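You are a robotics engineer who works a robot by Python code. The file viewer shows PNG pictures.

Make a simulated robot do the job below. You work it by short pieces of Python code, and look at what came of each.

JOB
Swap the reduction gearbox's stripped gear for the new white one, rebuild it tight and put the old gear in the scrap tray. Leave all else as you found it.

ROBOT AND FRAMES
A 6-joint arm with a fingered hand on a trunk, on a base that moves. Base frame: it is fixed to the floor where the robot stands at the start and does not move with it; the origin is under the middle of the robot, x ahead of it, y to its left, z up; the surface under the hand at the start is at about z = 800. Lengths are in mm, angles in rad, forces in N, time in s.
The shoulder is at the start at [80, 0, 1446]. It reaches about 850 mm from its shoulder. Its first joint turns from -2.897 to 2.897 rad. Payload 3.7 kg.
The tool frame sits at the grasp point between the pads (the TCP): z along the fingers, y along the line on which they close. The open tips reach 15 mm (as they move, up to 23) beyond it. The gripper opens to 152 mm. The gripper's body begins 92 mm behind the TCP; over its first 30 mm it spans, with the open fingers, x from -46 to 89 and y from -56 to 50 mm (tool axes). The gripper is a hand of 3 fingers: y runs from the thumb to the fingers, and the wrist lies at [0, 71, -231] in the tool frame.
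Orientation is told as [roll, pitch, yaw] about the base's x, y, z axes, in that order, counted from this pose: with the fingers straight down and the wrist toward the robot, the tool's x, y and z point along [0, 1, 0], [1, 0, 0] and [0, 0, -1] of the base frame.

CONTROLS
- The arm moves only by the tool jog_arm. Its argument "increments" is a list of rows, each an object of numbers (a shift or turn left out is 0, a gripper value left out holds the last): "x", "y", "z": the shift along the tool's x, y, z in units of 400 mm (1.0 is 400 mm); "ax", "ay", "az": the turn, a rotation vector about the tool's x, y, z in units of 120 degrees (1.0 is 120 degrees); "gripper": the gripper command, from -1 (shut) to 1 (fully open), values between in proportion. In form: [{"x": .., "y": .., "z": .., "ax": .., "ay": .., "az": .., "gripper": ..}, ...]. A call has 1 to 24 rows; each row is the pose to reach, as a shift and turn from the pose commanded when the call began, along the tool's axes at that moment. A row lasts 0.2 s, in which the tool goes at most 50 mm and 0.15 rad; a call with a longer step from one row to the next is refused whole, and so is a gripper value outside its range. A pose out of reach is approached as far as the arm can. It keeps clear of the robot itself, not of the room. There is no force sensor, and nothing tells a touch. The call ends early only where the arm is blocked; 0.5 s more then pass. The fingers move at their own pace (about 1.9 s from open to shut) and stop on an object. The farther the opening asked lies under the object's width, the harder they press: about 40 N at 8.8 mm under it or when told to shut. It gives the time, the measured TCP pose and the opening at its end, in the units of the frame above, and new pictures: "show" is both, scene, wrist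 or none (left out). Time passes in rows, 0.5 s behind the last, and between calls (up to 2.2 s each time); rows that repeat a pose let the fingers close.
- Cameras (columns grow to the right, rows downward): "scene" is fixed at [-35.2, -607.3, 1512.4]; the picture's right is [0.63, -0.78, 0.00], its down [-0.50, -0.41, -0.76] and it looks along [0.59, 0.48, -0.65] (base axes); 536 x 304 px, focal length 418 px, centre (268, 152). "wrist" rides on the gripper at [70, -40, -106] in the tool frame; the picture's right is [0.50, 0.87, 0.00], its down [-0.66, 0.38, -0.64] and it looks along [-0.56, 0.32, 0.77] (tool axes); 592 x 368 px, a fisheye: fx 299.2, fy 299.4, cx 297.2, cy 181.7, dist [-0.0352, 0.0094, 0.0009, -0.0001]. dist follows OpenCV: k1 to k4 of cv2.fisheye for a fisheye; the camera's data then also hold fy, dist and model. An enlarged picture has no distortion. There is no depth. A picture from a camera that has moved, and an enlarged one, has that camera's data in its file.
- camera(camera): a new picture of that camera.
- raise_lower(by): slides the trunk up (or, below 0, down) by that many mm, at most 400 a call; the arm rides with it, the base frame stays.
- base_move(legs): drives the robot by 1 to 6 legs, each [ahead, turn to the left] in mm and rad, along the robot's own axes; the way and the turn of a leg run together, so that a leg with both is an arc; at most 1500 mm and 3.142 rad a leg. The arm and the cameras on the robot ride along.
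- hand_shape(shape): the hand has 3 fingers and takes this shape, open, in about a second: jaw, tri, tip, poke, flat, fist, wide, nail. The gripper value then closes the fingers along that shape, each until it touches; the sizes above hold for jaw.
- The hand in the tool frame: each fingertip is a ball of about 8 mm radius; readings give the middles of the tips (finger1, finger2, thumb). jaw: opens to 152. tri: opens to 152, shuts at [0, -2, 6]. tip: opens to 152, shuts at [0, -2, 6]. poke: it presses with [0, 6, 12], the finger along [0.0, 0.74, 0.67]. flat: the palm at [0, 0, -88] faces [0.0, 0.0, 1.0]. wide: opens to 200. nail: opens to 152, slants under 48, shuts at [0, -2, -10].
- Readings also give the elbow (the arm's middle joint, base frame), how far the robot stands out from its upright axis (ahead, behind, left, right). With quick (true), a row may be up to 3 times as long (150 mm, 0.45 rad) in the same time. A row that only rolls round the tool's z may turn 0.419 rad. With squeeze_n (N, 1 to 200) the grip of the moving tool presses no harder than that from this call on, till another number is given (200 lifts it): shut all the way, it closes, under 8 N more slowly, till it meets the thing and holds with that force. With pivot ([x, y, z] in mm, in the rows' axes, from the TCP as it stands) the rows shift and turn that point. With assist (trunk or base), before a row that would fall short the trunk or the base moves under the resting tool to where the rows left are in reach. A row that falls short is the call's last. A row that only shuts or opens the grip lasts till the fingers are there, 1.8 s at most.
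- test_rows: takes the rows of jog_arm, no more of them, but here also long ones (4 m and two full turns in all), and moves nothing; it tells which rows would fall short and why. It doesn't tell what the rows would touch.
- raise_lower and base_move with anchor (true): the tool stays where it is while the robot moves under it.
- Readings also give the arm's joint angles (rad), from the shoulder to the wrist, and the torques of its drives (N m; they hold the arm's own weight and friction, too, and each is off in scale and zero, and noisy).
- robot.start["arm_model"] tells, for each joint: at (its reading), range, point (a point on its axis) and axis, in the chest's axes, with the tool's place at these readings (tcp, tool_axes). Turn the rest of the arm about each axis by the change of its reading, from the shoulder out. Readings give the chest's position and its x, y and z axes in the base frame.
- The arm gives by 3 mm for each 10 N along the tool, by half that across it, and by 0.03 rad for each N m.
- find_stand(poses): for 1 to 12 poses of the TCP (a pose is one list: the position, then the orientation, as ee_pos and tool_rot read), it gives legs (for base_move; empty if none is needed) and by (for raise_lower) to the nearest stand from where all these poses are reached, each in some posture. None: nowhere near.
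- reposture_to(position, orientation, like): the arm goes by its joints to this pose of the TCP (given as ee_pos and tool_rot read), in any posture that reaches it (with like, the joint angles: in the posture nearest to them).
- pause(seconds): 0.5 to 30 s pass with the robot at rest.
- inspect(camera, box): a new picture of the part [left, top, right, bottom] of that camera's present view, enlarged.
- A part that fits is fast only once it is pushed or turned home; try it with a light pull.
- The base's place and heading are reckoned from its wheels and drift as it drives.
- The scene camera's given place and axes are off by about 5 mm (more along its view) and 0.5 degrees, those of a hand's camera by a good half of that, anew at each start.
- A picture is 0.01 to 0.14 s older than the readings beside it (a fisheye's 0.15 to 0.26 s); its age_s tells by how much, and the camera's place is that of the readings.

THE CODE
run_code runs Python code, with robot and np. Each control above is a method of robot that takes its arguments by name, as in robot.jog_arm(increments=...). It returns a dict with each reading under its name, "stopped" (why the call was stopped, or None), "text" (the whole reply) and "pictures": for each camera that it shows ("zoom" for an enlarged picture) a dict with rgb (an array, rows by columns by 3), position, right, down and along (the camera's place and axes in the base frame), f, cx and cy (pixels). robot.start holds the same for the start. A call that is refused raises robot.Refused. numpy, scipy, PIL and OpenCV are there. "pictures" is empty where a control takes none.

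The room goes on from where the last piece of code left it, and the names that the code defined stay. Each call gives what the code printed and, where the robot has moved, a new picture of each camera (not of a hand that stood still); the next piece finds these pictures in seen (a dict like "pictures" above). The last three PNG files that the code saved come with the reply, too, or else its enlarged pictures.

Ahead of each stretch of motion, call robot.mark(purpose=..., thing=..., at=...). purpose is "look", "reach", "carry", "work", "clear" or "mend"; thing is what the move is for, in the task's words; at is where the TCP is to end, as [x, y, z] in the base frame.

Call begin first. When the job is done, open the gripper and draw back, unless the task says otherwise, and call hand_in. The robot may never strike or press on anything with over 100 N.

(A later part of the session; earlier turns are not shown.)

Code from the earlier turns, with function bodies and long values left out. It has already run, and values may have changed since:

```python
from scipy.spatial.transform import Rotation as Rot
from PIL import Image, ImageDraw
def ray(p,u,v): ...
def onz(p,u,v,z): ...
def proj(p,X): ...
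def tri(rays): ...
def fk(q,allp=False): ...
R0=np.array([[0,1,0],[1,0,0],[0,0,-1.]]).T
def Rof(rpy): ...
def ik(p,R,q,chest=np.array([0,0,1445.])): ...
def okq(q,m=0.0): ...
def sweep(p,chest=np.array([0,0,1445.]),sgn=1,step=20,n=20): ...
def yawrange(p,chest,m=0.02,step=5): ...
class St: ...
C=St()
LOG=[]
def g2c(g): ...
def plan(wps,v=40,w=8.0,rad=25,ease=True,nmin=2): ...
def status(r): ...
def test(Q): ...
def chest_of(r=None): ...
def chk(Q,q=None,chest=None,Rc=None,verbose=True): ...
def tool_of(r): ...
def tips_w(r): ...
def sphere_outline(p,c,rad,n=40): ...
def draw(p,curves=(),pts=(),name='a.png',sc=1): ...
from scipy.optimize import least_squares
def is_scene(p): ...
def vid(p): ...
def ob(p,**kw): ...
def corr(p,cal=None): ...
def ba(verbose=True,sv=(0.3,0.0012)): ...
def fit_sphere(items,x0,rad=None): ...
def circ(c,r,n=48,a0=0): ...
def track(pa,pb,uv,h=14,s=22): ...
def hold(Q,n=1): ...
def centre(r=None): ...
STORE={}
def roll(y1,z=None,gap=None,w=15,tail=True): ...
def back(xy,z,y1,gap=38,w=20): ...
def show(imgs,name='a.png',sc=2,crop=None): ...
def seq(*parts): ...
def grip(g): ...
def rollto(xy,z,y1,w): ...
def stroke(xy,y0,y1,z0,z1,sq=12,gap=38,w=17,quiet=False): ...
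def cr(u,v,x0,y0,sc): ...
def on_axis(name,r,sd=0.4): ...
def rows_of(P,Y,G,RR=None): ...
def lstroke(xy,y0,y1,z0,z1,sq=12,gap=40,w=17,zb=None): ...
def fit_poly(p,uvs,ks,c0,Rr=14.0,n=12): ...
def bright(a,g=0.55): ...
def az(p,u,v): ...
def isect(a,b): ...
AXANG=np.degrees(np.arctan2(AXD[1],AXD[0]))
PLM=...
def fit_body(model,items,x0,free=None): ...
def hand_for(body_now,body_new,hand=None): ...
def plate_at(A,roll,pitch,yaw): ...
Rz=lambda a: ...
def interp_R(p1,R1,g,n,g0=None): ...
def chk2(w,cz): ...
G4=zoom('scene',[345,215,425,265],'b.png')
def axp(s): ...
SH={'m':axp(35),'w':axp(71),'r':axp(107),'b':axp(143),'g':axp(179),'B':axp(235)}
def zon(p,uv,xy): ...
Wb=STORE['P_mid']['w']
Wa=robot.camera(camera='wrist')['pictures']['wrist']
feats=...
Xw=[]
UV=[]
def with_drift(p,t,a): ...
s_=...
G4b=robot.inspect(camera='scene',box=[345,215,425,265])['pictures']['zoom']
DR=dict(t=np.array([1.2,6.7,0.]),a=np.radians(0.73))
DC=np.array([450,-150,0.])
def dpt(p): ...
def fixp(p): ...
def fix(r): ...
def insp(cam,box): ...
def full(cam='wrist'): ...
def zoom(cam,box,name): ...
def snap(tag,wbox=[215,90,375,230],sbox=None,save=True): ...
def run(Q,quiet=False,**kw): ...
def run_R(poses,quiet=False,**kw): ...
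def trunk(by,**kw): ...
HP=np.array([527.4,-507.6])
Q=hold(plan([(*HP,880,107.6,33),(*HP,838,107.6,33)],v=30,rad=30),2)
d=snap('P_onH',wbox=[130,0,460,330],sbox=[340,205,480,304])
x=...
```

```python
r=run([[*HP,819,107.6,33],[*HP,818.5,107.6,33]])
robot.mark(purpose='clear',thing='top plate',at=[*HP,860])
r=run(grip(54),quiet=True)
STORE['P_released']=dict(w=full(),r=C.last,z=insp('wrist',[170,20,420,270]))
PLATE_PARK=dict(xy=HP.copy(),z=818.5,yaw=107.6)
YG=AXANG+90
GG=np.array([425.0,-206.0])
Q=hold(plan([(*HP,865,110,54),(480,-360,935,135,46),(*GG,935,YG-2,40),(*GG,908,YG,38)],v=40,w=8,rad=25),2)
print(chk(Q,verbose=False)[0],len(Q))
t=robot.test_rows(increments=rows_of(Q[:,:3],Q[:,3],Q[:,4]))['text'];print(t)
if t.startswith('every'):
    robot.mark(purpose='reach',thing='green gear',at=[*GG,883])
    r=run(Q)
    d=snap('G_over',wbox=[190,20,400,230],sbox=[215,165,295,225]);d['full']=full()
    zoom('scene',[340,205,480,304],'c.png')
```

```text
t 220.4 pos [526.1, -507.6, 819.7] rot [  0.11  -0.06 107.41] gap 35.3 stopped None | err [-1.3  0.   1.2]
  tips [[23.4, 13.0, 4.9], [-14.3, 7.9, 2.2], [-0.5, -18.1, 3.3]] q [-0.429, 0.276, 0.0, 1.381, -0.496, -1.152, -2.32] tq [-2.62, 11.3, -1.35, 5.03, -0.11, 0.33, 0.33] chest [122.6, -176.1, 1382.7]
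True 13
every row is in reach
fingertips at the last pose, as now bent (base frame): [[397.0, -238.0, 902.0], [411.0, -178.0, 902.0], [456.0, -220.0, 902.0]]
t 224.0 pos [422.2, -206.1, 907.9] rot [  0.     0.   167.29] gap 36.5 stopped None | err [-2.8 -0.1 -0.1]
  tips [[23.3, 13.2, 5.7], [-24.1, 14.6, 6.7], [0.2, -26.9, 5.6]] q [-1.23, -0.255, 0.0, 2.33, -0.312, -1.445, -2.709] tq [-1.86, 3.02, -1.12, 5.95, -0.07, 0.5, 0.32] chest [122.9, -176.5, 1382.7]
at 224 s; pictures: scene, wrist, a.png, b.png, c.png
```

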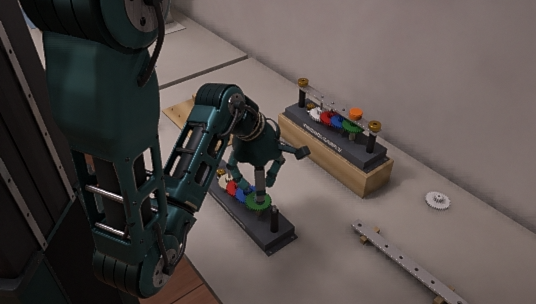

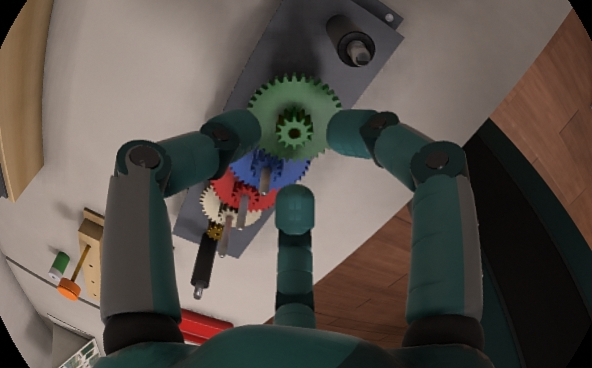

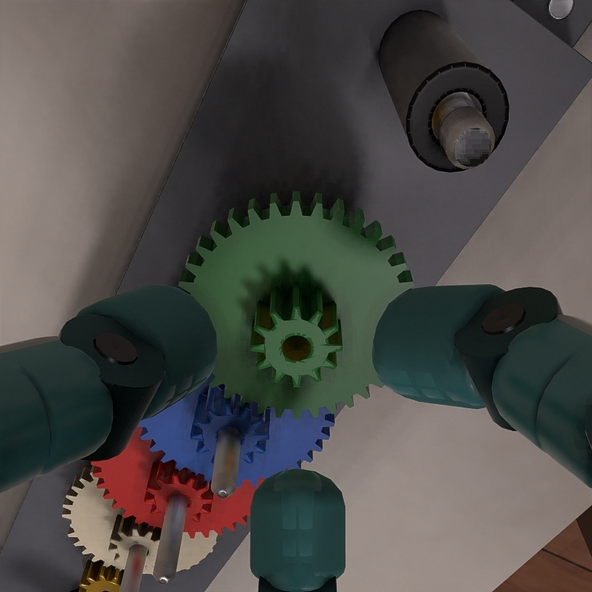

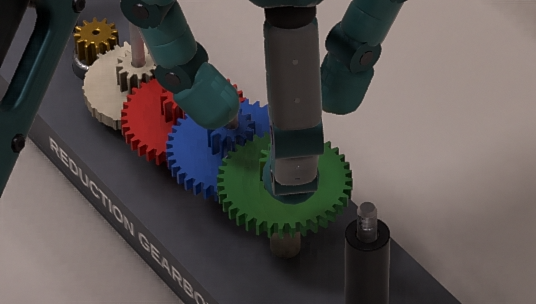

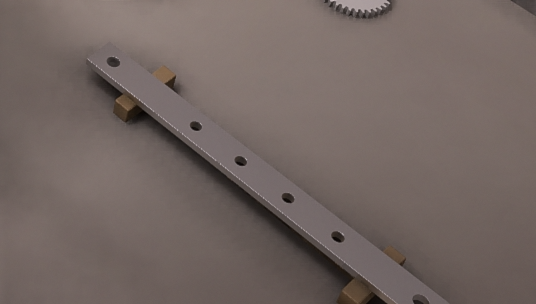

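```python
from scipy.optimize import minimize
from scipy.ndimage import map_coordinates, gaussian_filter
def tooth_pts(N,rt,rr,wt,wr,m=4):
    P=[];Nn=[]
    for k in range(N):
        a=2*np.pi*k/N;R=np.array([[np.cos(a),-np.sin(a)],[np.sin(a),np.cos(a)]])
        segs=[((rr,-wr/2),(rt,-wt/2)),((rt,-wt/2),(rt,wt/2)),((rt,wt/2),(rr,wr/2))]
        for j,(u,v) in enumerate(segs):
            u=np.array(u);v=np.array(v);t=(v-u)/np.linalg.norm(v-u)
            for f in (np.linspace(.2,.9,m) if j==0 else np.linspace(.1,.8,m) if j==2 else (.3,.7)):
                P.append(R@(u+(v-u)*f));Nn.append(R@np.array([t[1],-t[0]]))
    return np.array(P),np.array(Nn)
PIN=tooth_pts(12,10.4,7.2,0.9,2.7);WHL=tooth_pts(36,28.3,25.2,1.0,2.9)
def outline(N,rt,rr,wt,wr):
    o=[]
    for k in range(N+1):
        a=2*np.pi*k/N;R=np.array([[np.cos(a),-np.sin(a)],[np.sin(a),np.cos(a)]])
        o+=[R@np.array(q) for q in ((rr,-wr/2),(rt,-wt/2),(rt,wt/2),(rr,wr/2))]
    return np.array(o)
PINO=outline(12,10.4,7.2,0.9,2.7);WHLO=outline(36,28.3,25.2,1.0,2.9);DH=11.5
def g3(xy,z,x,ph):
    R=Rot.from_rotvec([x[4],x[5],0]).as_matrix()@Rot.from_euler('z',np.radians(ph)).as_matrix()
    return np.c_[xy,np.full(len(xy),z)]@R.T+x[:3]
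def gear_score(pc,img,x,parts,dph=0.):
    tot=0
    for (P,Nn),z,ph,wgt in parts(x):
        a=proj(pc,g3(P+0.25*Nn,z,x,ph));b=proj(pc,g3(P-0.25*Nn,z,x,ph))
        ia=np.stack([map_coordinates(img[...,c],a[:,::-1].T,order=1,mode='nearest') for c in range(3)],1)
        ib=np.stack([map_coordinates(img[...,c],b[:,::-1].T,order=1,mode='nearest') for c in range(3)],1)
        tot+=wgt*np.mean(np.tanh(np.linalg.norm(ia-ib,axis=1)/0.5))
    return tot
def fit_gear(p,c0,tilt=False,usew=True,fixz=False,name=None,dph=None):
    pc=corr(p);img=gaussian_filter(np.log(p['rgb'].astype(float)+12),(0.8,0.8,0))
    pp=lambda x:[(PIN,0,x[3],1.)];pw=lambda x:[(WHL,-DH,x[6],1.)];both=lambda x:pp(x)+(pw(x) if usew else [])
    x=np.r_[c0,0,0,0,0.]
    best=max(((gear_score(pc,img,np.r_[x[0]+dx,x[1]+dy,x[2],ph,0,0,0],pp),dx,dy,ph) for dx in (-.5,0,.5) for dy in (-.5,0,.5) for ph in np.arange(0,30,2.)))
    x[0]+=best[1];x[1]+=best[2];x[3]=best[3]
    x[6]=max((gear_score(pc,img,np.r_[x[:6],ph],pw),ph) for ph in np.arange(0,10,.5))[1]
    vd=(x[:3]-pc['position']);vd/=abs(vd[2])
    def un(y):
        z=x.copy();z[:2]+=y[:2]*0.4;z[3]+=y[2]*2;z[6]+=y[3]*0.7
        if not fixz: z[:3]+=vd*y[4]*1.0
        if tilt: z[4:6]+=y[5:7]*0.02
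        return z
    n=7 if tilt else 5;bs=None
    for z0 in ((0,) if fixz else (-2,0,2)):
        y0=np.zeros(n);y0[4]=z0
        s=minimize(lambda y:-gear_score(pc,img,un(y),both),y0,method='Nelder-Mead',options=dict(initial_simplex=np.vstack([y0,y0+np.eye(n)*0.7]),xatol=.01,fatol=1e-5,maxfev=900))
        if bs is None or s.fun<bs.fun: bs=s
    x=un(bs.x)
    if name: draw(pc,[proj(pc,g3(PINO,0,x,x[3])),proj(pc,g3(WHLO,-DH,x,x[6]))],[],name,2)
    return dict(c=x[:3],php=x[3]%30,phw=x[6]%10,tilt=np.degrees(x[4:6]),score=-bs.fun)
def intool(X,r=None):
    p,R=tool_of(r or C.last);return R.T@(np.array(X)-p)
w=d['w'];wc=corr(w)
g=fit_gear(w,onz(wc,297,348,877),name='a.png');print(g,intool(g['c']))
for n,uv,z in [('studB',(472,146),895.4),('s3',(224,492),890.2),('s2',(164,578),890.2),('green',(297,348),877)]: print(n,onz(wc,*uv,z))
p,R=tool_of(C.last);print('axis px',proj(wc,[p+R@[0,0,z] for z in (6,31)]))
```

```text
{'c': array([ 422.44, -205.66,  875.6 ]), 'php': np.float64(17.80761921907865), 'phw': np.float64(7.438116513243183), 'tilt': array([0., 0.]), 'score': np.float64(1.2586741804376367)} [-0.48 -0.13 32.3 ]
studB [ 410.18 -260.22  895.4 ]
s3 [ 429.49 -171.82  890.2 ]
s2 [ 437.35 -137.37  890.2 ]
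green [ 422.42 -206.44  877.  ]
axis px [[296.84 416.63]
 [297.49 349.29]]
at 224 s; pictures: a.png
```

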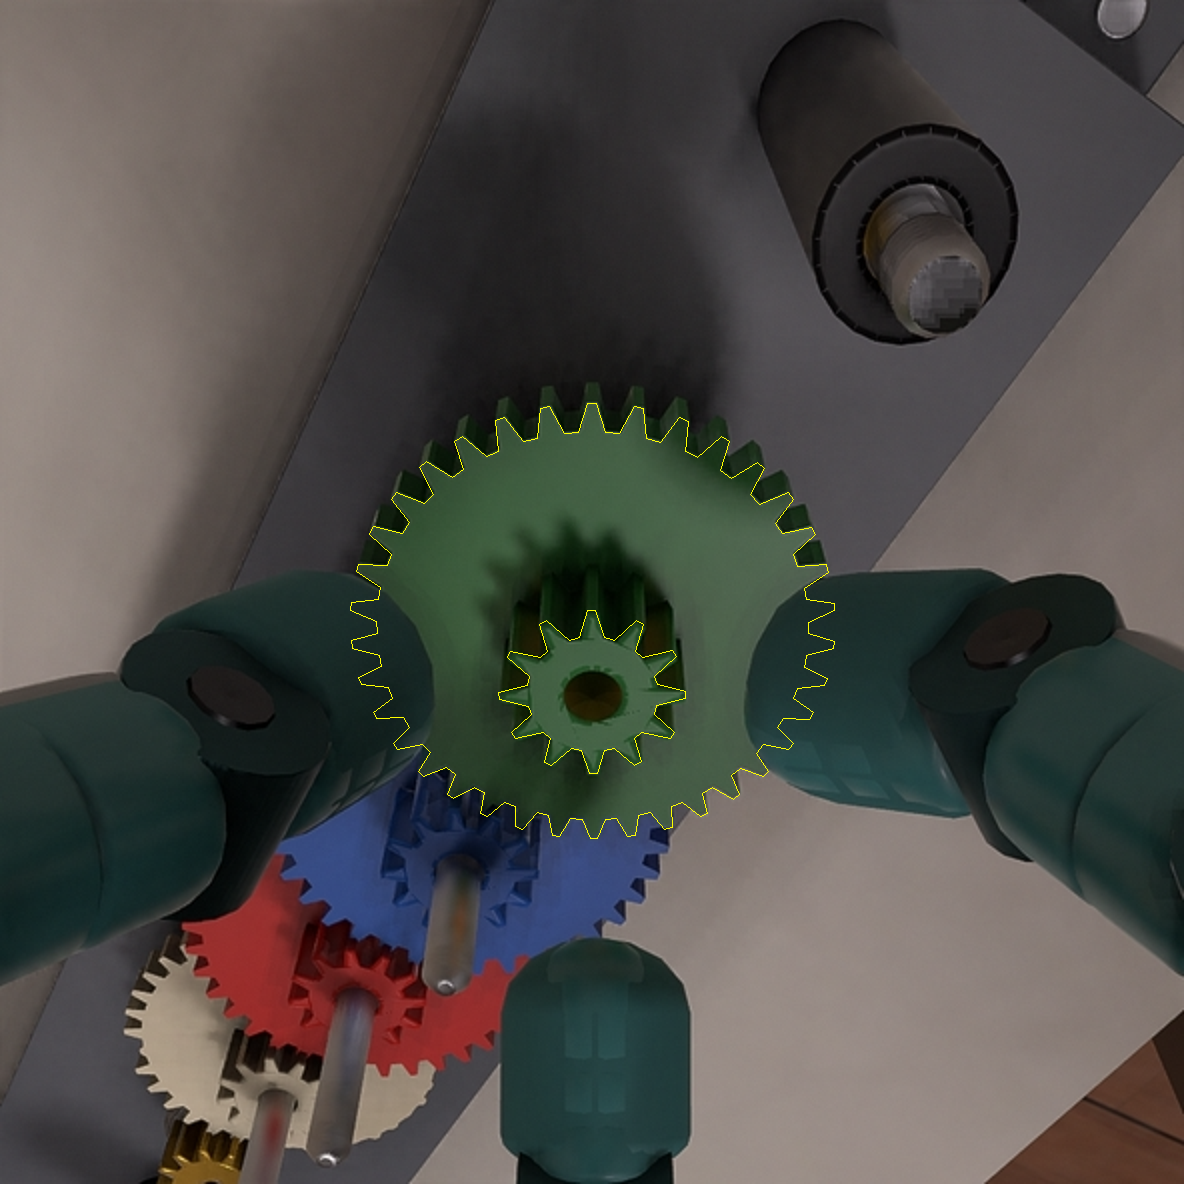

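```python
DR['t']=DR['t']+[2.5,0.8,0]
def gfit_all(p,items):
    for n,c in items: print(n,fit_gear(p,c,fixz=True))
off=np.array([-2.7,-1.2,-1.4])
gfit_all(w,[('blue',onz(wc,229,431,866.6)),('red',onz(wc,178,495,857.6))])
Q=seq(lambda:[[*GG,z,YG,36] for z in (901,892,885.5,882.8,882.8)],lambda:grip(0))
r=run(Q,squeeze_n=10);print(centre())
d=snap('G_grip',wbox=[215,80,375,240],sbox=[225,170,295,225])
```

```text
blue {'c': array([ 429.96, -171.45,  866.6 ]), 'php': np.float64(18.584332397913094), 'phw': np.float64(8.305190090225171), 'tilt': array([0., 0.]), 'score': np.float64(0.7495711786390933)}
red {'c': array([ 437.52, -136.16,  857.6 ]), 'php': np.float64(17.15094911888683), 'phw': np.float64(6.819773894312993), 'tilt': array([0., 0.]), 'score': np.float64(0.8043951866993215)}
t 225.8 pos [425.0, -204.0, 883.2] rot [ -0.11   0.17 167.35] gap 31.8 stopped None | err [0.  2.  0.4]
  tips [[17.3, 9.3, 6.0], [-23.3, 13.1, 6.2], [0.5, -25.5, 5.5]] q [-1.23, -0.281, 0.0, 2.255, -0.318, -1.347, -2.677] tq [-2.54, 2.22, -1.38, 4.48, 0.11, 0.23, 0.33] chest [125.2, -175.8, 1382.5]
(array([ 427.67, -200.27]), np.float64(24.193939975993693), array([877.14, 877.01, 877.78]))
at 226 s; pictures: scene, wrist, a.png, b.png
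```

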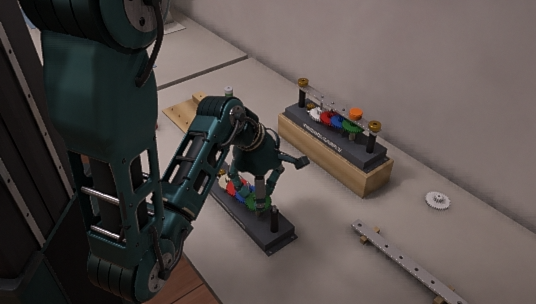

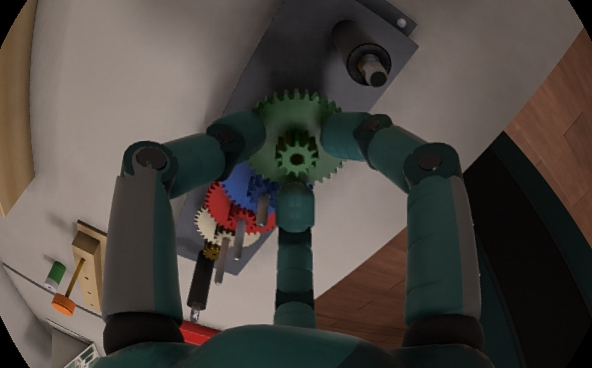

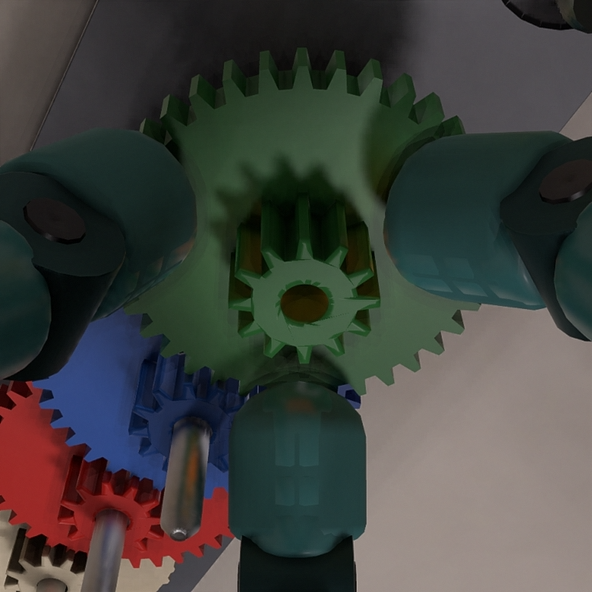

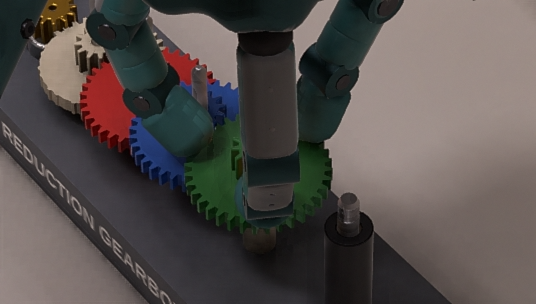

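```python
w=d['w'];g=fit_gear(w,onz(corr(w),305,304,877),tilt=True);print(g,intool(g['c']))
GG=np.array([424.6,-206.8])
r=run([[*GG,884.8,YG,0]]*4,squeeze_n=10);print(centre())
d=snap('G_grip2',wbox=[215,80,375,240],sbox=[225,170,295,225])
```

```text
{'c': array([ 424.82, -205.35,  878.83]), 'php': np.float64(17.391825179231123), 'phw': np.float64(7.325493096238249), 'tilt': array([-0.1 , -1.62]), 'score': np.float64(1.2915982727659518)} [ 1.37 -0.11  4.37]
t 226.7 pos [425.0, -205.3, 884.6] rot [ -0.11   0.06 167.29] gap 30.6 stopped None | err [ 0.4  1.5 -0.2]
  tips [[12.2, 6.7, 5.0], [-23.3, 13.1, 6.2], [0.3, -26.1, 6.5]] q [-1.227, -0.283, 0.0, 2.258, -0.316, -1.351, -2.679] tq [-2.33, 3.31, -1.26, 5.79, -0.1, 0.43, 0.28] chest [125.3, -175.8, 1382.4]
(array([ 431.17, -198.33]), np.float64(23.211643981566922), array([879.57, 878.43, 878.13]))
at 227 s; pictures: scene, wrist, a.png, b.png
```

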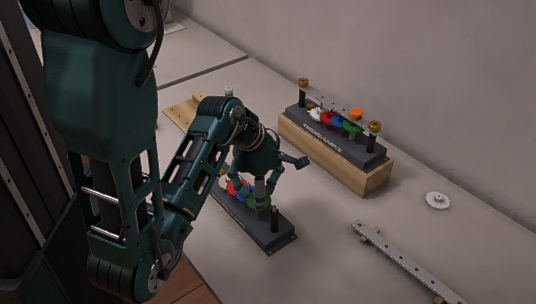

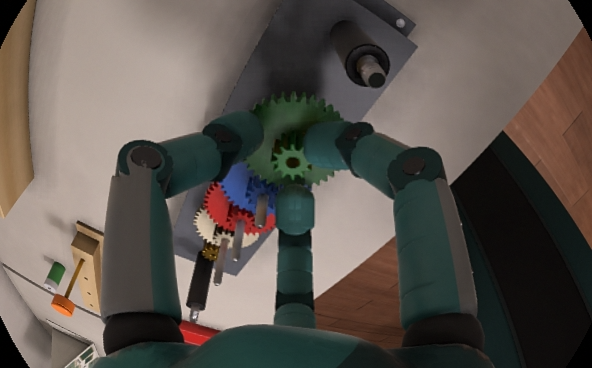

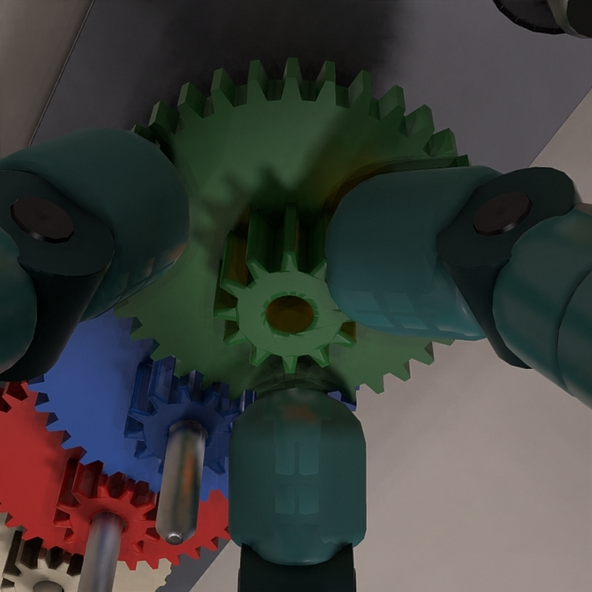

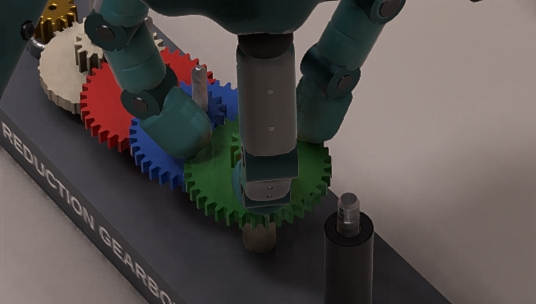

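```python
robot.mark(purpose='mend',thing='green gear: open and grip anew just over its wheel',at=[*GG,885])
r=run([[*GG,885,YG,36],[*GG,885,YG,36],[*GG,885,YG,36]])
d=snap('G_open2',wbox=[215,80,375,240],sbox=[225,170,295,225],save=False)
w=d['w'];g=fit_gear(w,onz(corr(w),297,310,877),tilt=True,name='a.png');print(g,intool(g['c']));show([d['s']],'b.png',2)
```

```text
t 227.9 pos [425.2, -205.3, 884.8] rot [ -0.11   0.06 167.29] gap 36.4 stopped None | err [ 0.6  1.5 -0.2]
  tips [[22.9, 12.7, 6.1], [-23.3, 13.1, 6.2], [0.3, -26.1, 6.5]] q [-1.227, -0.283, 0.0, 2.258, -0.316, -1.351, -2.681] tq [-2.79, 3.44, -1.31, 5.37, -0.12, 0.46, 0.22] chest [125.5, -175.8, 1382.5]
{'c': array([ 425.29, -204.29,  877.91]), 'php': np.float64(12.318913886904726), 'phw': np.float64(2.218878006556709), 'tilt': array([-1.2 , -2.16]), 'score': np.float64(1.2973565883157951)} [-0.99  0.14  6.89]
at 228 s; pictures: scene, wrist, a.png, b.png
```

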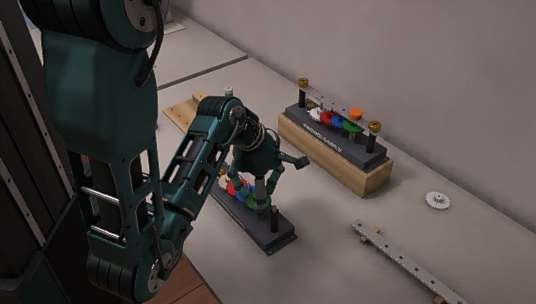

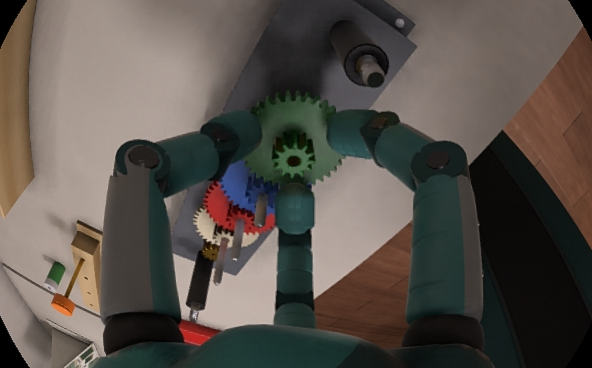

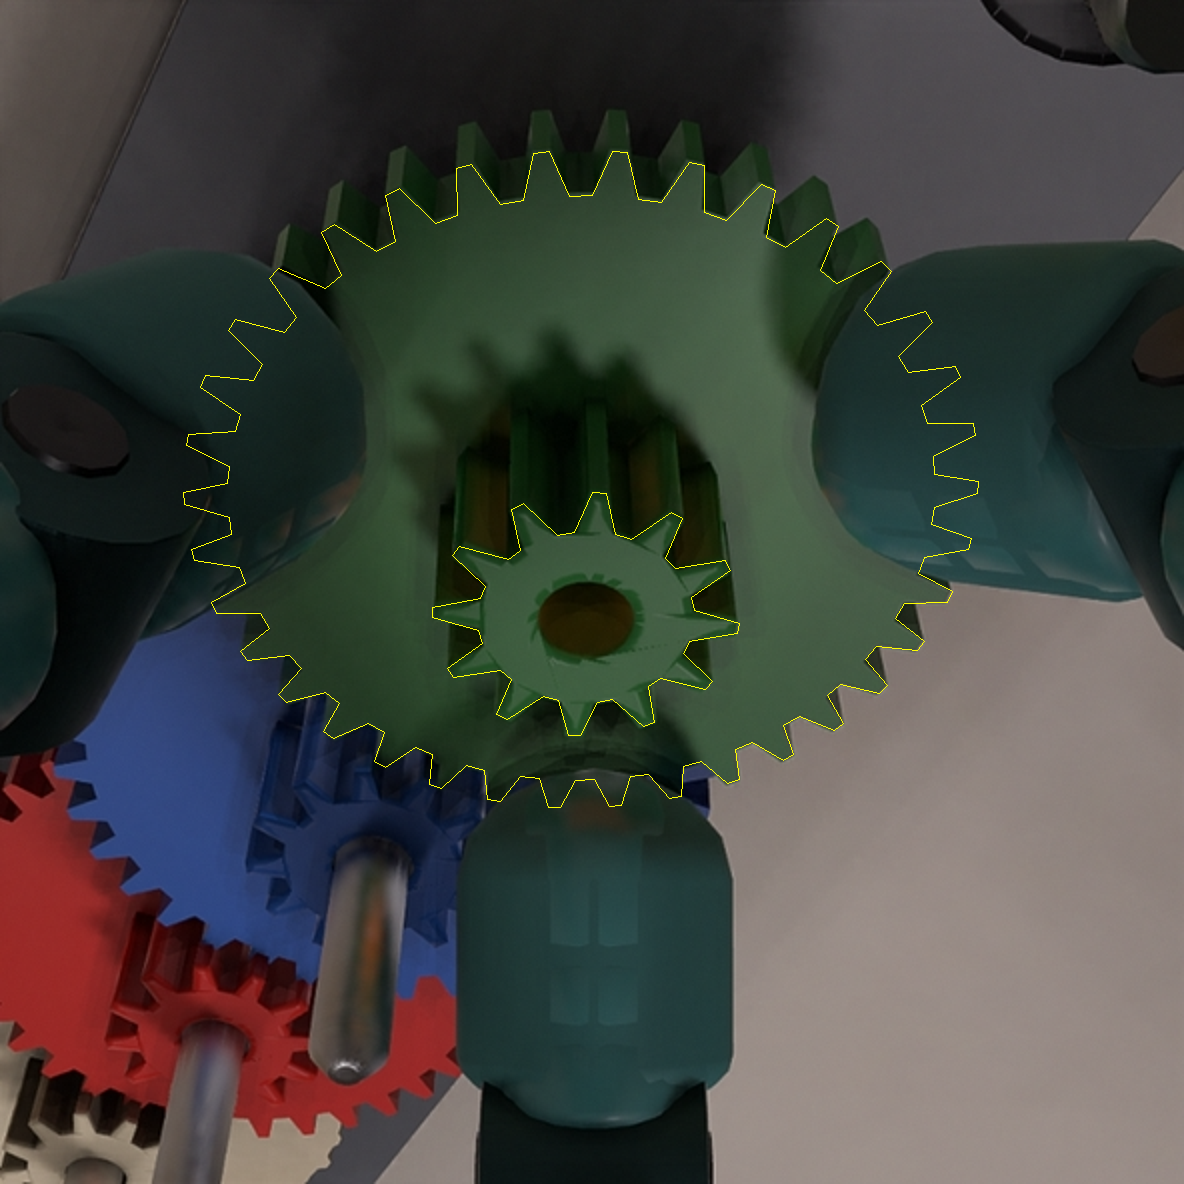

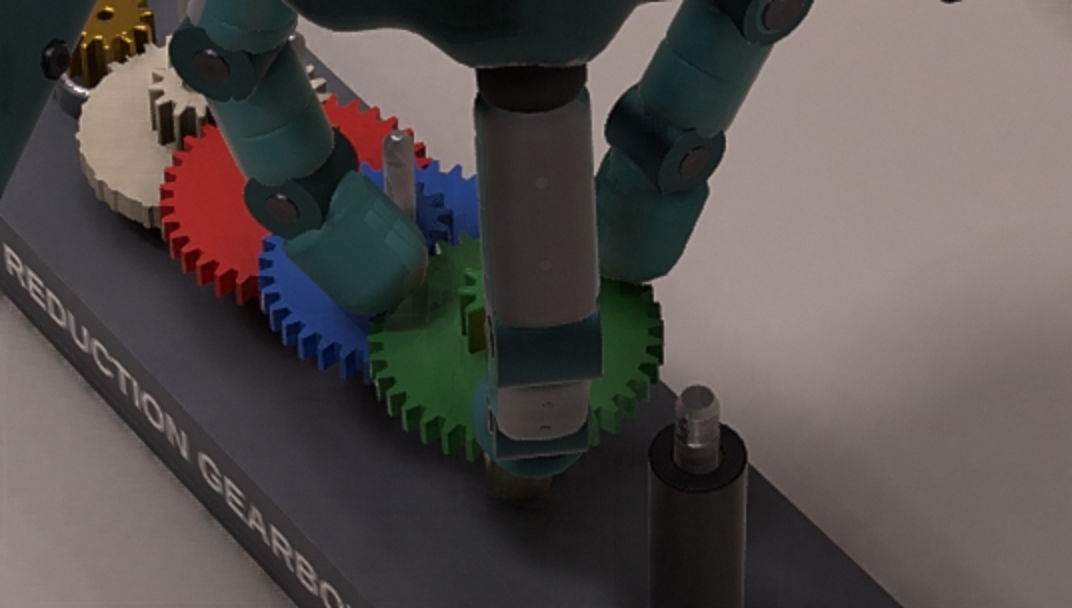

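```python
r=run(grip(0),squeeze_n=8);print(centre())
d=snap('G_grip3',wbox=[215,80,375,240],sbox=[225,170,295,225])
```

```text
t 228.6 pos [425.2, -205.3, 884.9] rot [ -0.11   0.06 167.29] gap 26.8 stopped None | err [ 0.6  1.5 -0.1]
  tips [[16.7, 9.4, 5.5], [-16.9, 10.2, 6.2], [-0.2, -22.8, 6.4]] q [-1.227, -0.283, 0.0, 2.258, -0.316, -1.351, -2.681] tq [-2.38, 3.15, -1.04, 5.84, -0.1, 0.31, 0.22] chest [125.5, -175.7, 1382.5]
(array([ 427.41, -205.39]), np.float64(20.633366946039903), array([879.36, 878.72, 878.52]))
at 229 s; pictures: scene, wrist, a.png, b.png
```

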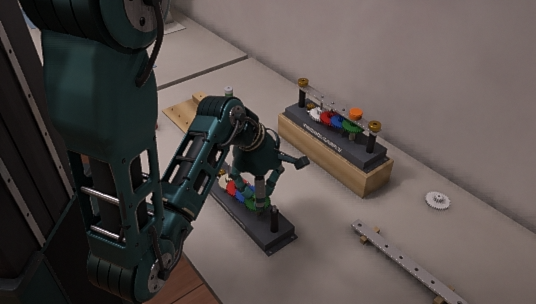

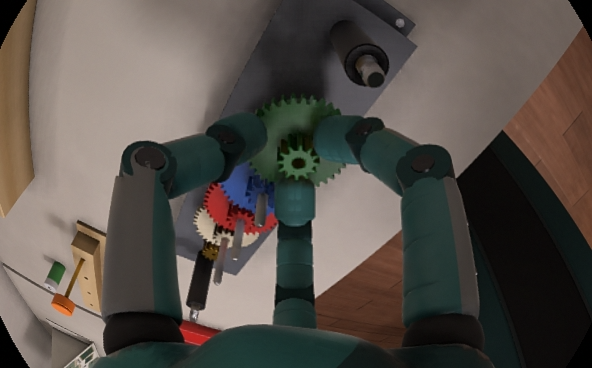

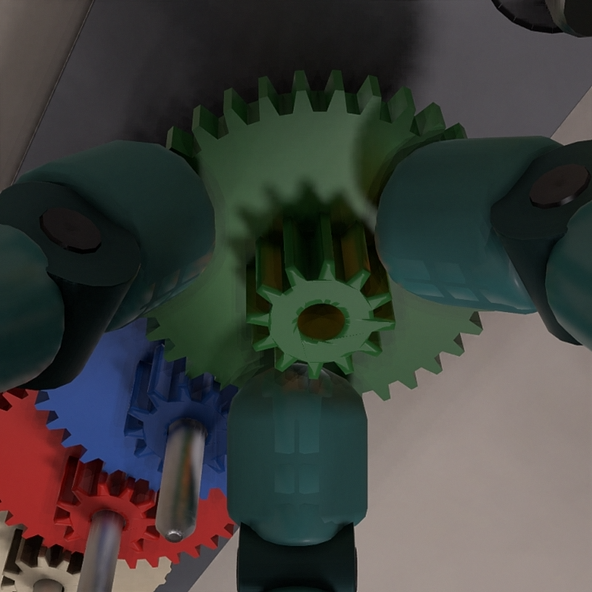

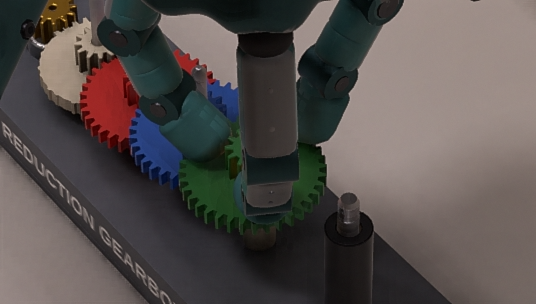

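```python
r=run([[*GG,885,YG,0]]*4,squeeze_n=8);print(centre())
d=snap('G_grip4',wbox=[215,80,375,240],sbox=[225,170,295,225])
```

```text
t 230.4 pos [425.1, -205.3, 884.6] rot [ -0.11   0.06 167.29] gap 20.2 stopped None | err [ 0.5  1.5 -0.4]
  tips [[11.7, 7.1, 5.1], [-11.5, 7.9, 4.7], [-0.1, -17.4, 3.3]] q [-1.227, -0.283, 0.0, 2.258, -0.316, -1.351, -2.679] tq [-2.59, 3.51, -1.65, 5.78, -0.16, 0.49, 0.31] chest [125.5, -175.7, 1382.5]
(array([ 427.35, -205.55]), np.float64(15.15691565248556), array([879.47, 879.92, 881.32]))
at 230 s; pictures: scene, wrist, a.png, b.png
```

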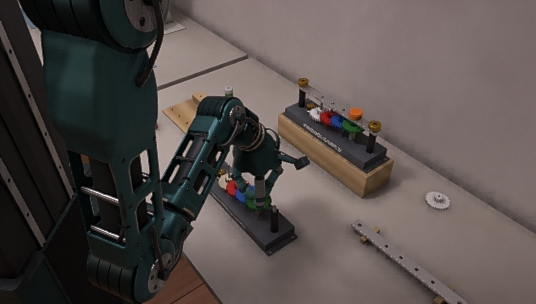

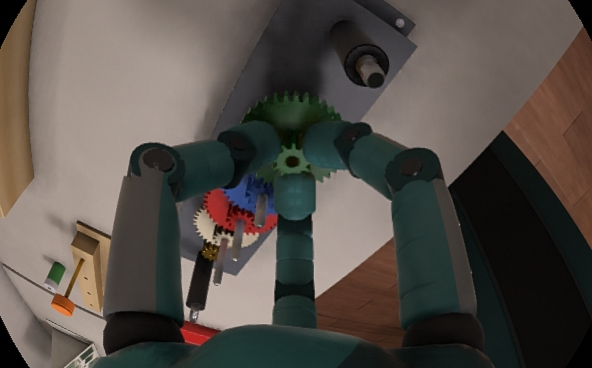

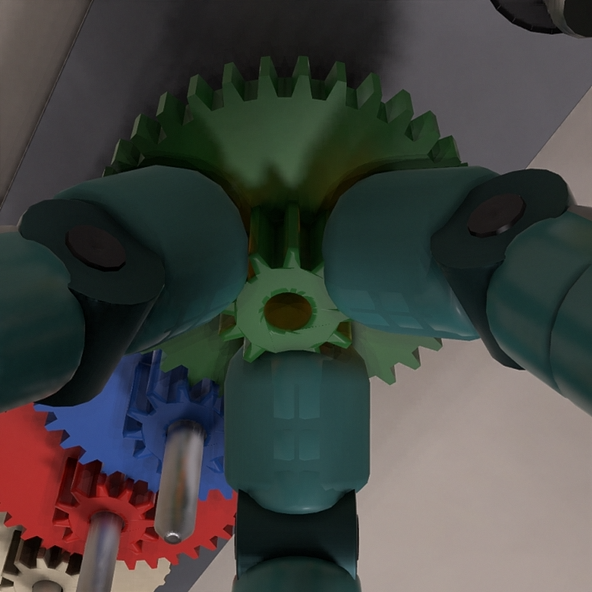

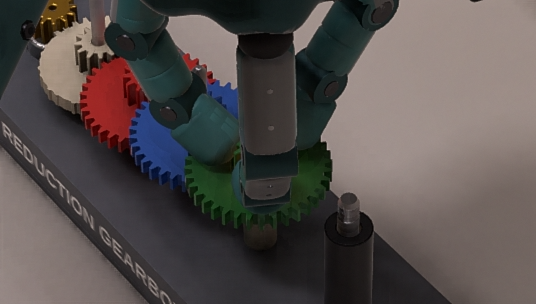

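```python
w=d['w'];g0=fit_gear(w,onz(corr(w),288,311,877.5),tilt=True);print(g0,intool(g0['c']))
robot.mark(purpose='carry',thing='green gear',at=[*GG,893])
r=run([[*GG,z,YG,0] for z in (886.5,889,892,893,893)]);print(centre())
d=snap('G_lift',wbox=[215,80,375,240],sbox=[225,165,295,220])
w=d['w'];g1=fit_gear(w,onz(corr(w),288,311,885.5),tilt=True);print(g1,intool(g1['c']))
```

```text
{'c': array([ 426.07, -204.32,  878.34]), 'php': np.float64(12.695433485352314), 'phw': np.float64(2.8883760017338935), 'tilt': array([-0.68, -0.57]), 'score': np.float64(0.9082034868145534)} [-1.16 -0.72  6.26]
t 231.6 pos [425.6, -206.6, 892.4] rot [ -0.11  -0.17 167.29] gap 20.2 stopped None | err [ 1.   0.2 -0.6]
  tips [[11.7, 7.1, 5.1], [-11.5, 7.9, 4.7], [-0.1, -17.4, 3.3]] q [-1.223, -0.274, 0.0, 2.286, -0.309, -1.384, -2.695] tq [-2.62, 4.06, -1.32, 6.13, -0.09, 0.36, 0.19] chest [125.6, -175.8, 1382.5]
(array([ 427.83, -206.85]), np.float64(15.15935661253837), array([887.3 , 887.75, 889.05]))
{'c': array([ 427.43, -207.31,  887.47]), 'php': np.float64(12.854284883492326), 'phw': np.float64(2.9242464749328603), 'tilt': array([-0.59, -0.73]), 'score': np.float64(0.9208346437914987)} [ 0.3  -1.95  4.93]
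at 232 s; pictures: scene, wrist, a.png, b.png
```

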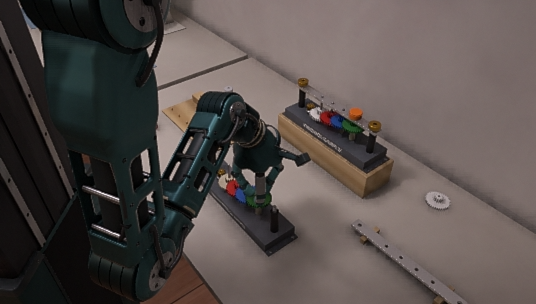

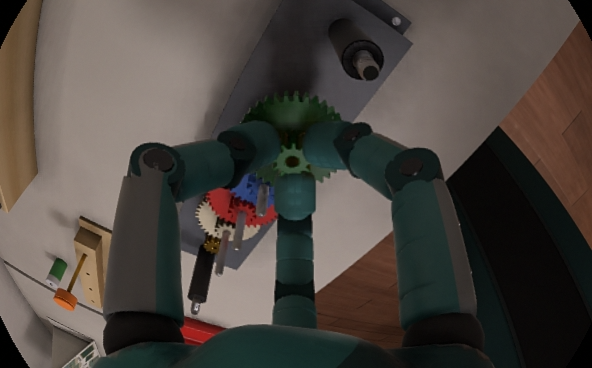

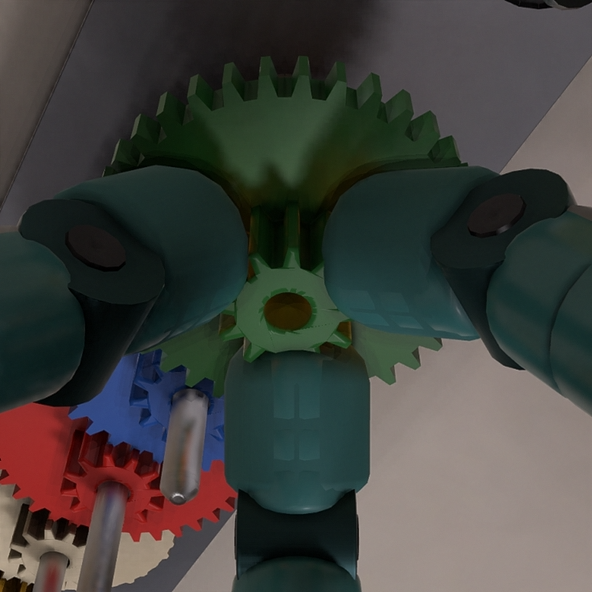

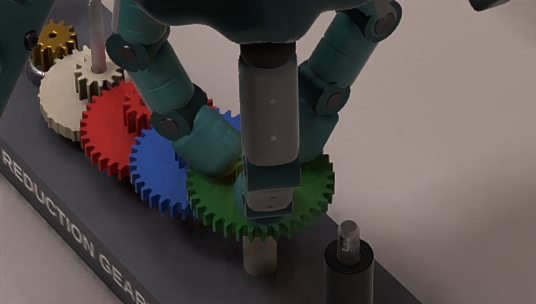

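```python
SPOT=dict(g=np.array([515,-305.]),b=np.array([531,-235.]),r=np.array([547,-165.]),o=np.array([563,-95.]))
def carry_to(xy,zc,zend,yaw,v=32):
    Q=plan([(C.p[0],C.p[1],zc,C.yaw,0),(*xy,zc-8,yaw,0),(*xy,zend+10,yaw,0)],v=v,w=8,rad=18)
    return np.vstack([Q,[[*xy,zend+4,yaw,0],[*xy,zend,yaw,0]]])
Q=carry_to(SPOT['g'],928,821.5,152);print(chk(Q,verbose=False)[0],len(Q));print(Q[:,:4])
robot.mark(purpose='carry',thing='green gear to the table',at=[*SPOT['g'],821.5])
r=run(Q)
d=snap('G_table',wbox=[215,80,375,240],sbox=[275,170,365,235])
```

```text
True 11
[[ 424.6  -206.8   911.3   167.21]
 [ 438.55 -221.95  926.77  164.87]
 [ 459.17 -244.35  924.94  161.39]
 [ 479.79 -266.75  923.12  157.92]
 [ 500.41 -289.16  921.29  154.45]
 [ 514.88 -304.87  904.7   152.02]
 [ 515.   -305.    874.2   152.  ]
 [ 515.   -305.    843.7   152.  ]
 [ 515.   -305.    831.5   152.  ]
 [ 515.   -305.    825.5   152.  ]
 [ 515.   -305.    821.5   152.  ]]
t 234.3 pos [517.2, -303.8, 821.2] rot [  0.    -0.06 152.11] gap 19.8 stopped None | err [ 2.2  1.2 -0.3]
  tips [[11.7, 7.1, 5.1], [-11.5, 7.9, 4.7], [-0.1, -17.4, 3.3]] q [-0.855, -0.042, 0.0, 1.796, -0.272, -1.107, -2.717] tq [-2.57, 7.06, -1.63, 6.39, -0.09, 0.43, 0.31] chest [125.7, -175.8, 1382.5]
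at 234 s; pictures: scene, wrist, a.png, b.png
```

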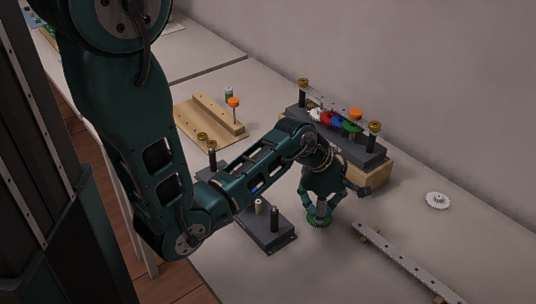

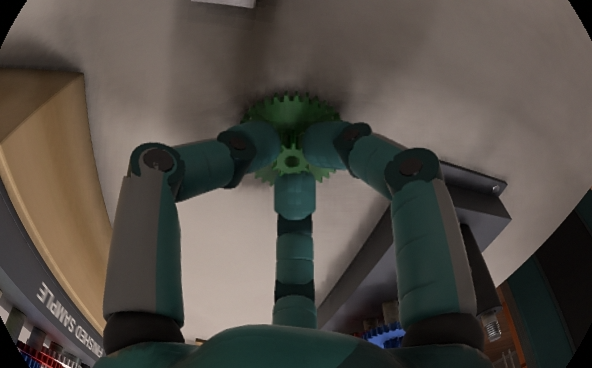

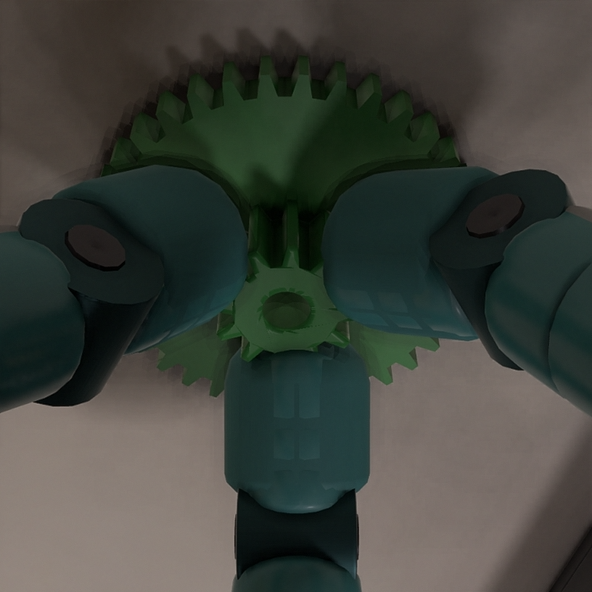

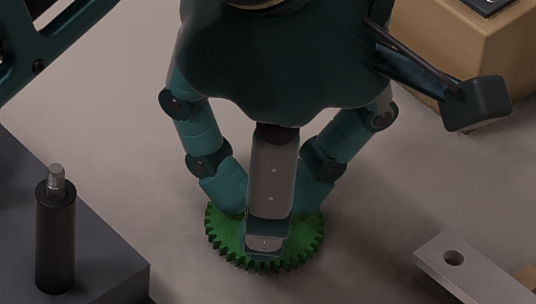

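```python
def release(gap=31,dz=(0.3,1.5,4)):
    p=C.p.copy()
    return run([[p[0],p[1],p[2]-0.8,C.yaw,0],[p[0],p[1],p[2]-0.8,C.yaw,0],[p[0],p[1],p[2]-0.8+dz[0],C.yaw,24],[p[0],p[1],p[2]-0.8+dz[1],C.yaw,gap],[p[0],p[1],p[2]+dz[2],C.yaw,gap]],quiet=True)
robot.mark(purpose='clear',thing='green gear',at=[*SPOT['g'],860])
r=release()
d=snap('G_released',wbox=[215,80,375,240],save=False)
w=d['w'];gp=fit_gear(w,onz(corr(w),290,290,815.5));print(gp,intool(gp['c']),C.p)
PARK=dict(g=dict(cmd=C.p.copy(),yaw=C.yaw,tool=intool(gp['c']),ph=gp['php']))
GB=np.array([432.7,-171.2])
Q=hold(plan([(*SPOT['g'],925,155,31),(*GB,925,YG,31),(*GB,900,YG,31)],v=38,w=8,rad=22),2);print(chk(Q,verbose=False)[0],len(Q))
robot.mark(purpose='reach',thing='blue gear',at=[*GB,876])
r=run(Q)
d=snap('Bl_over',wbox=[190,20,400,230],sbox=[215,165,295,225],save=False)
w=d['w'];g=fit_gear(w,[*GB,868.5],name='a.png');print(g,intool(g['c']));show([d['s']],'b.png',2)
```

```text
{'c': array([ 516.36, -303.62,  814.74]), 'php': np.float64(27.89450800495165), 'phw': np.float64(8.046091838268811), 'tilt': array([0., 0.]), 'score': np.float64(1.0674482397124723)} [-0.64 -0.39 11.06] [ 515.  -305.   825.5]
True 11
t 238.4 pos [433.7, -170.7, 899.9] rot [ -0.06  -0.23 166.95] gap 29.8 stopped None | err [ 1.   0.5 -0.1]
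  tips [[20.0, 12.1, 6.4], [-20.5, 12.5, 6.5], [0.3, -23.6, 6.2]] q [-1.379, -0.202, 0.0, 2.257, -0.398, -1.475, -2.574] tq [-2.81, 4.06, -1.21, 5.95, -0.15, 0.38, 0.28] chest [125.6, -175.7, 1382.5]
{'c': array([ 432.88, -169.7 ,  866.68]), 'php': np.float64(2.620244243983921), 'phw': np.float64(7.26697539549487), 'tilt': array([0., 0.]), 'score': np.float64(0.7737559145999224)} [-0.75  0.89 33.23]
at 238 s; pictures: scene, wrist, a.png, b.png
```

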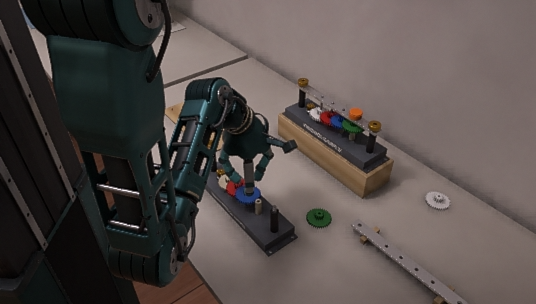

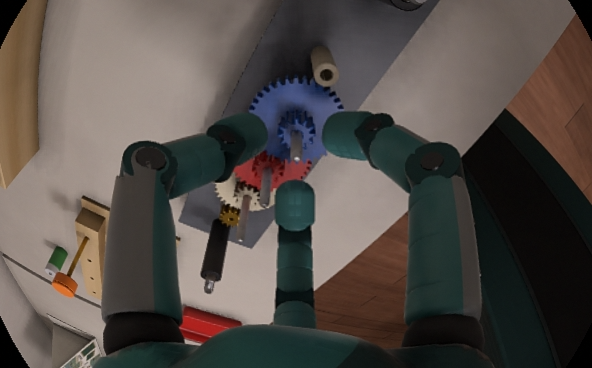

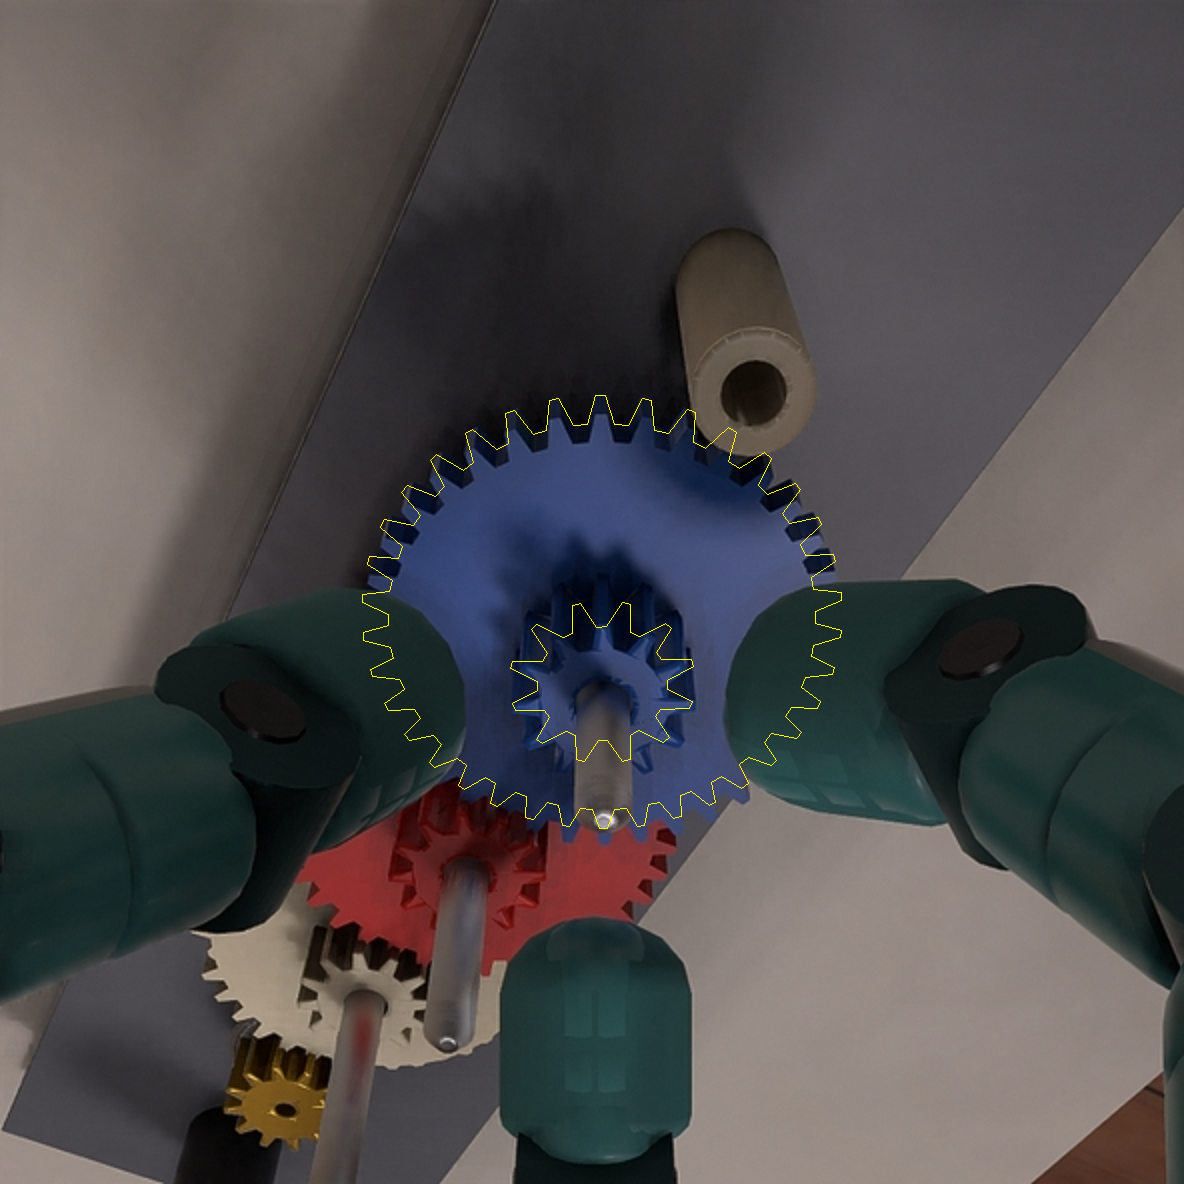

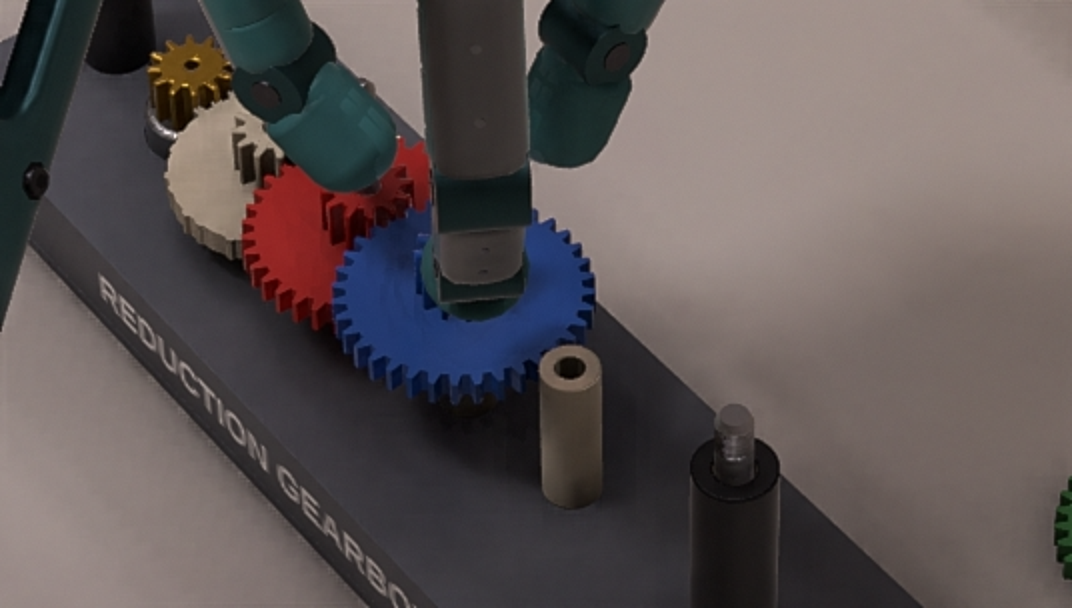

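```python
wc=corr(w)
g=fit_gear(w,onz(wc,301,352,868.5),name='a.png');print(g,intool(g['c']))
g2=fit_gear(w,onz(wc,301,352,868.5),fixz=True);print(g2,intool(g2['c']))
for n,uv,z in [('tube',(376.5,196),860.5),('s3',(302,410),890.2),('s2',(224,521),890.2),('motor',(142,555),843),('red',(233,436),859.5),('white',(183,499),850.5)]: print(n,onz(wc,*uv,z),intool(onz(wc,*uv,z)))
print('tube top z',zon(d['s'],(285,184),SH['g']))
```

```text
{'c': array([ 432.45, -168.49,  869.  ]), 'php': np.float64(17.652960864029374), 'phw': np.float64(7.361344260541544), 'tilt': array([0., 0.]), 'score': np.float64(1.1427695024164644)} [-1.84  1.59 30.91]
{'c': array([ 432.39, -168.23,  868.5 ]), 'php': np.float64(17.65781721459996), 'phw': np.float64(7.354645092668901), 'tilt': array([0., 0.]), 'score': np.float64(1.1360081164589304)} [-2.08  1.71 31.41]
tube [ 427.01 -203.38  860.5 ] [33.39 -1.02 39.36]
s3 [ 432.2 -168.2  890.2] [-2.08  1.99  9.71]
s2 [ 440.17 -133.01  890.2 ] [-38.16   2.18   9.75]
motor [456.2  -62.21 843.  ] [-110.71    2.36   57.02]
red [ 440.49 -133.67  859.5 ] [-37.57   1.59  40.44]
white [448.25 -98.95 850.5 ] [-73.14   1.83  49.48]
tube top z (np.float64(861.4), 1.22)
at 238 s; pictures: a.png
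```

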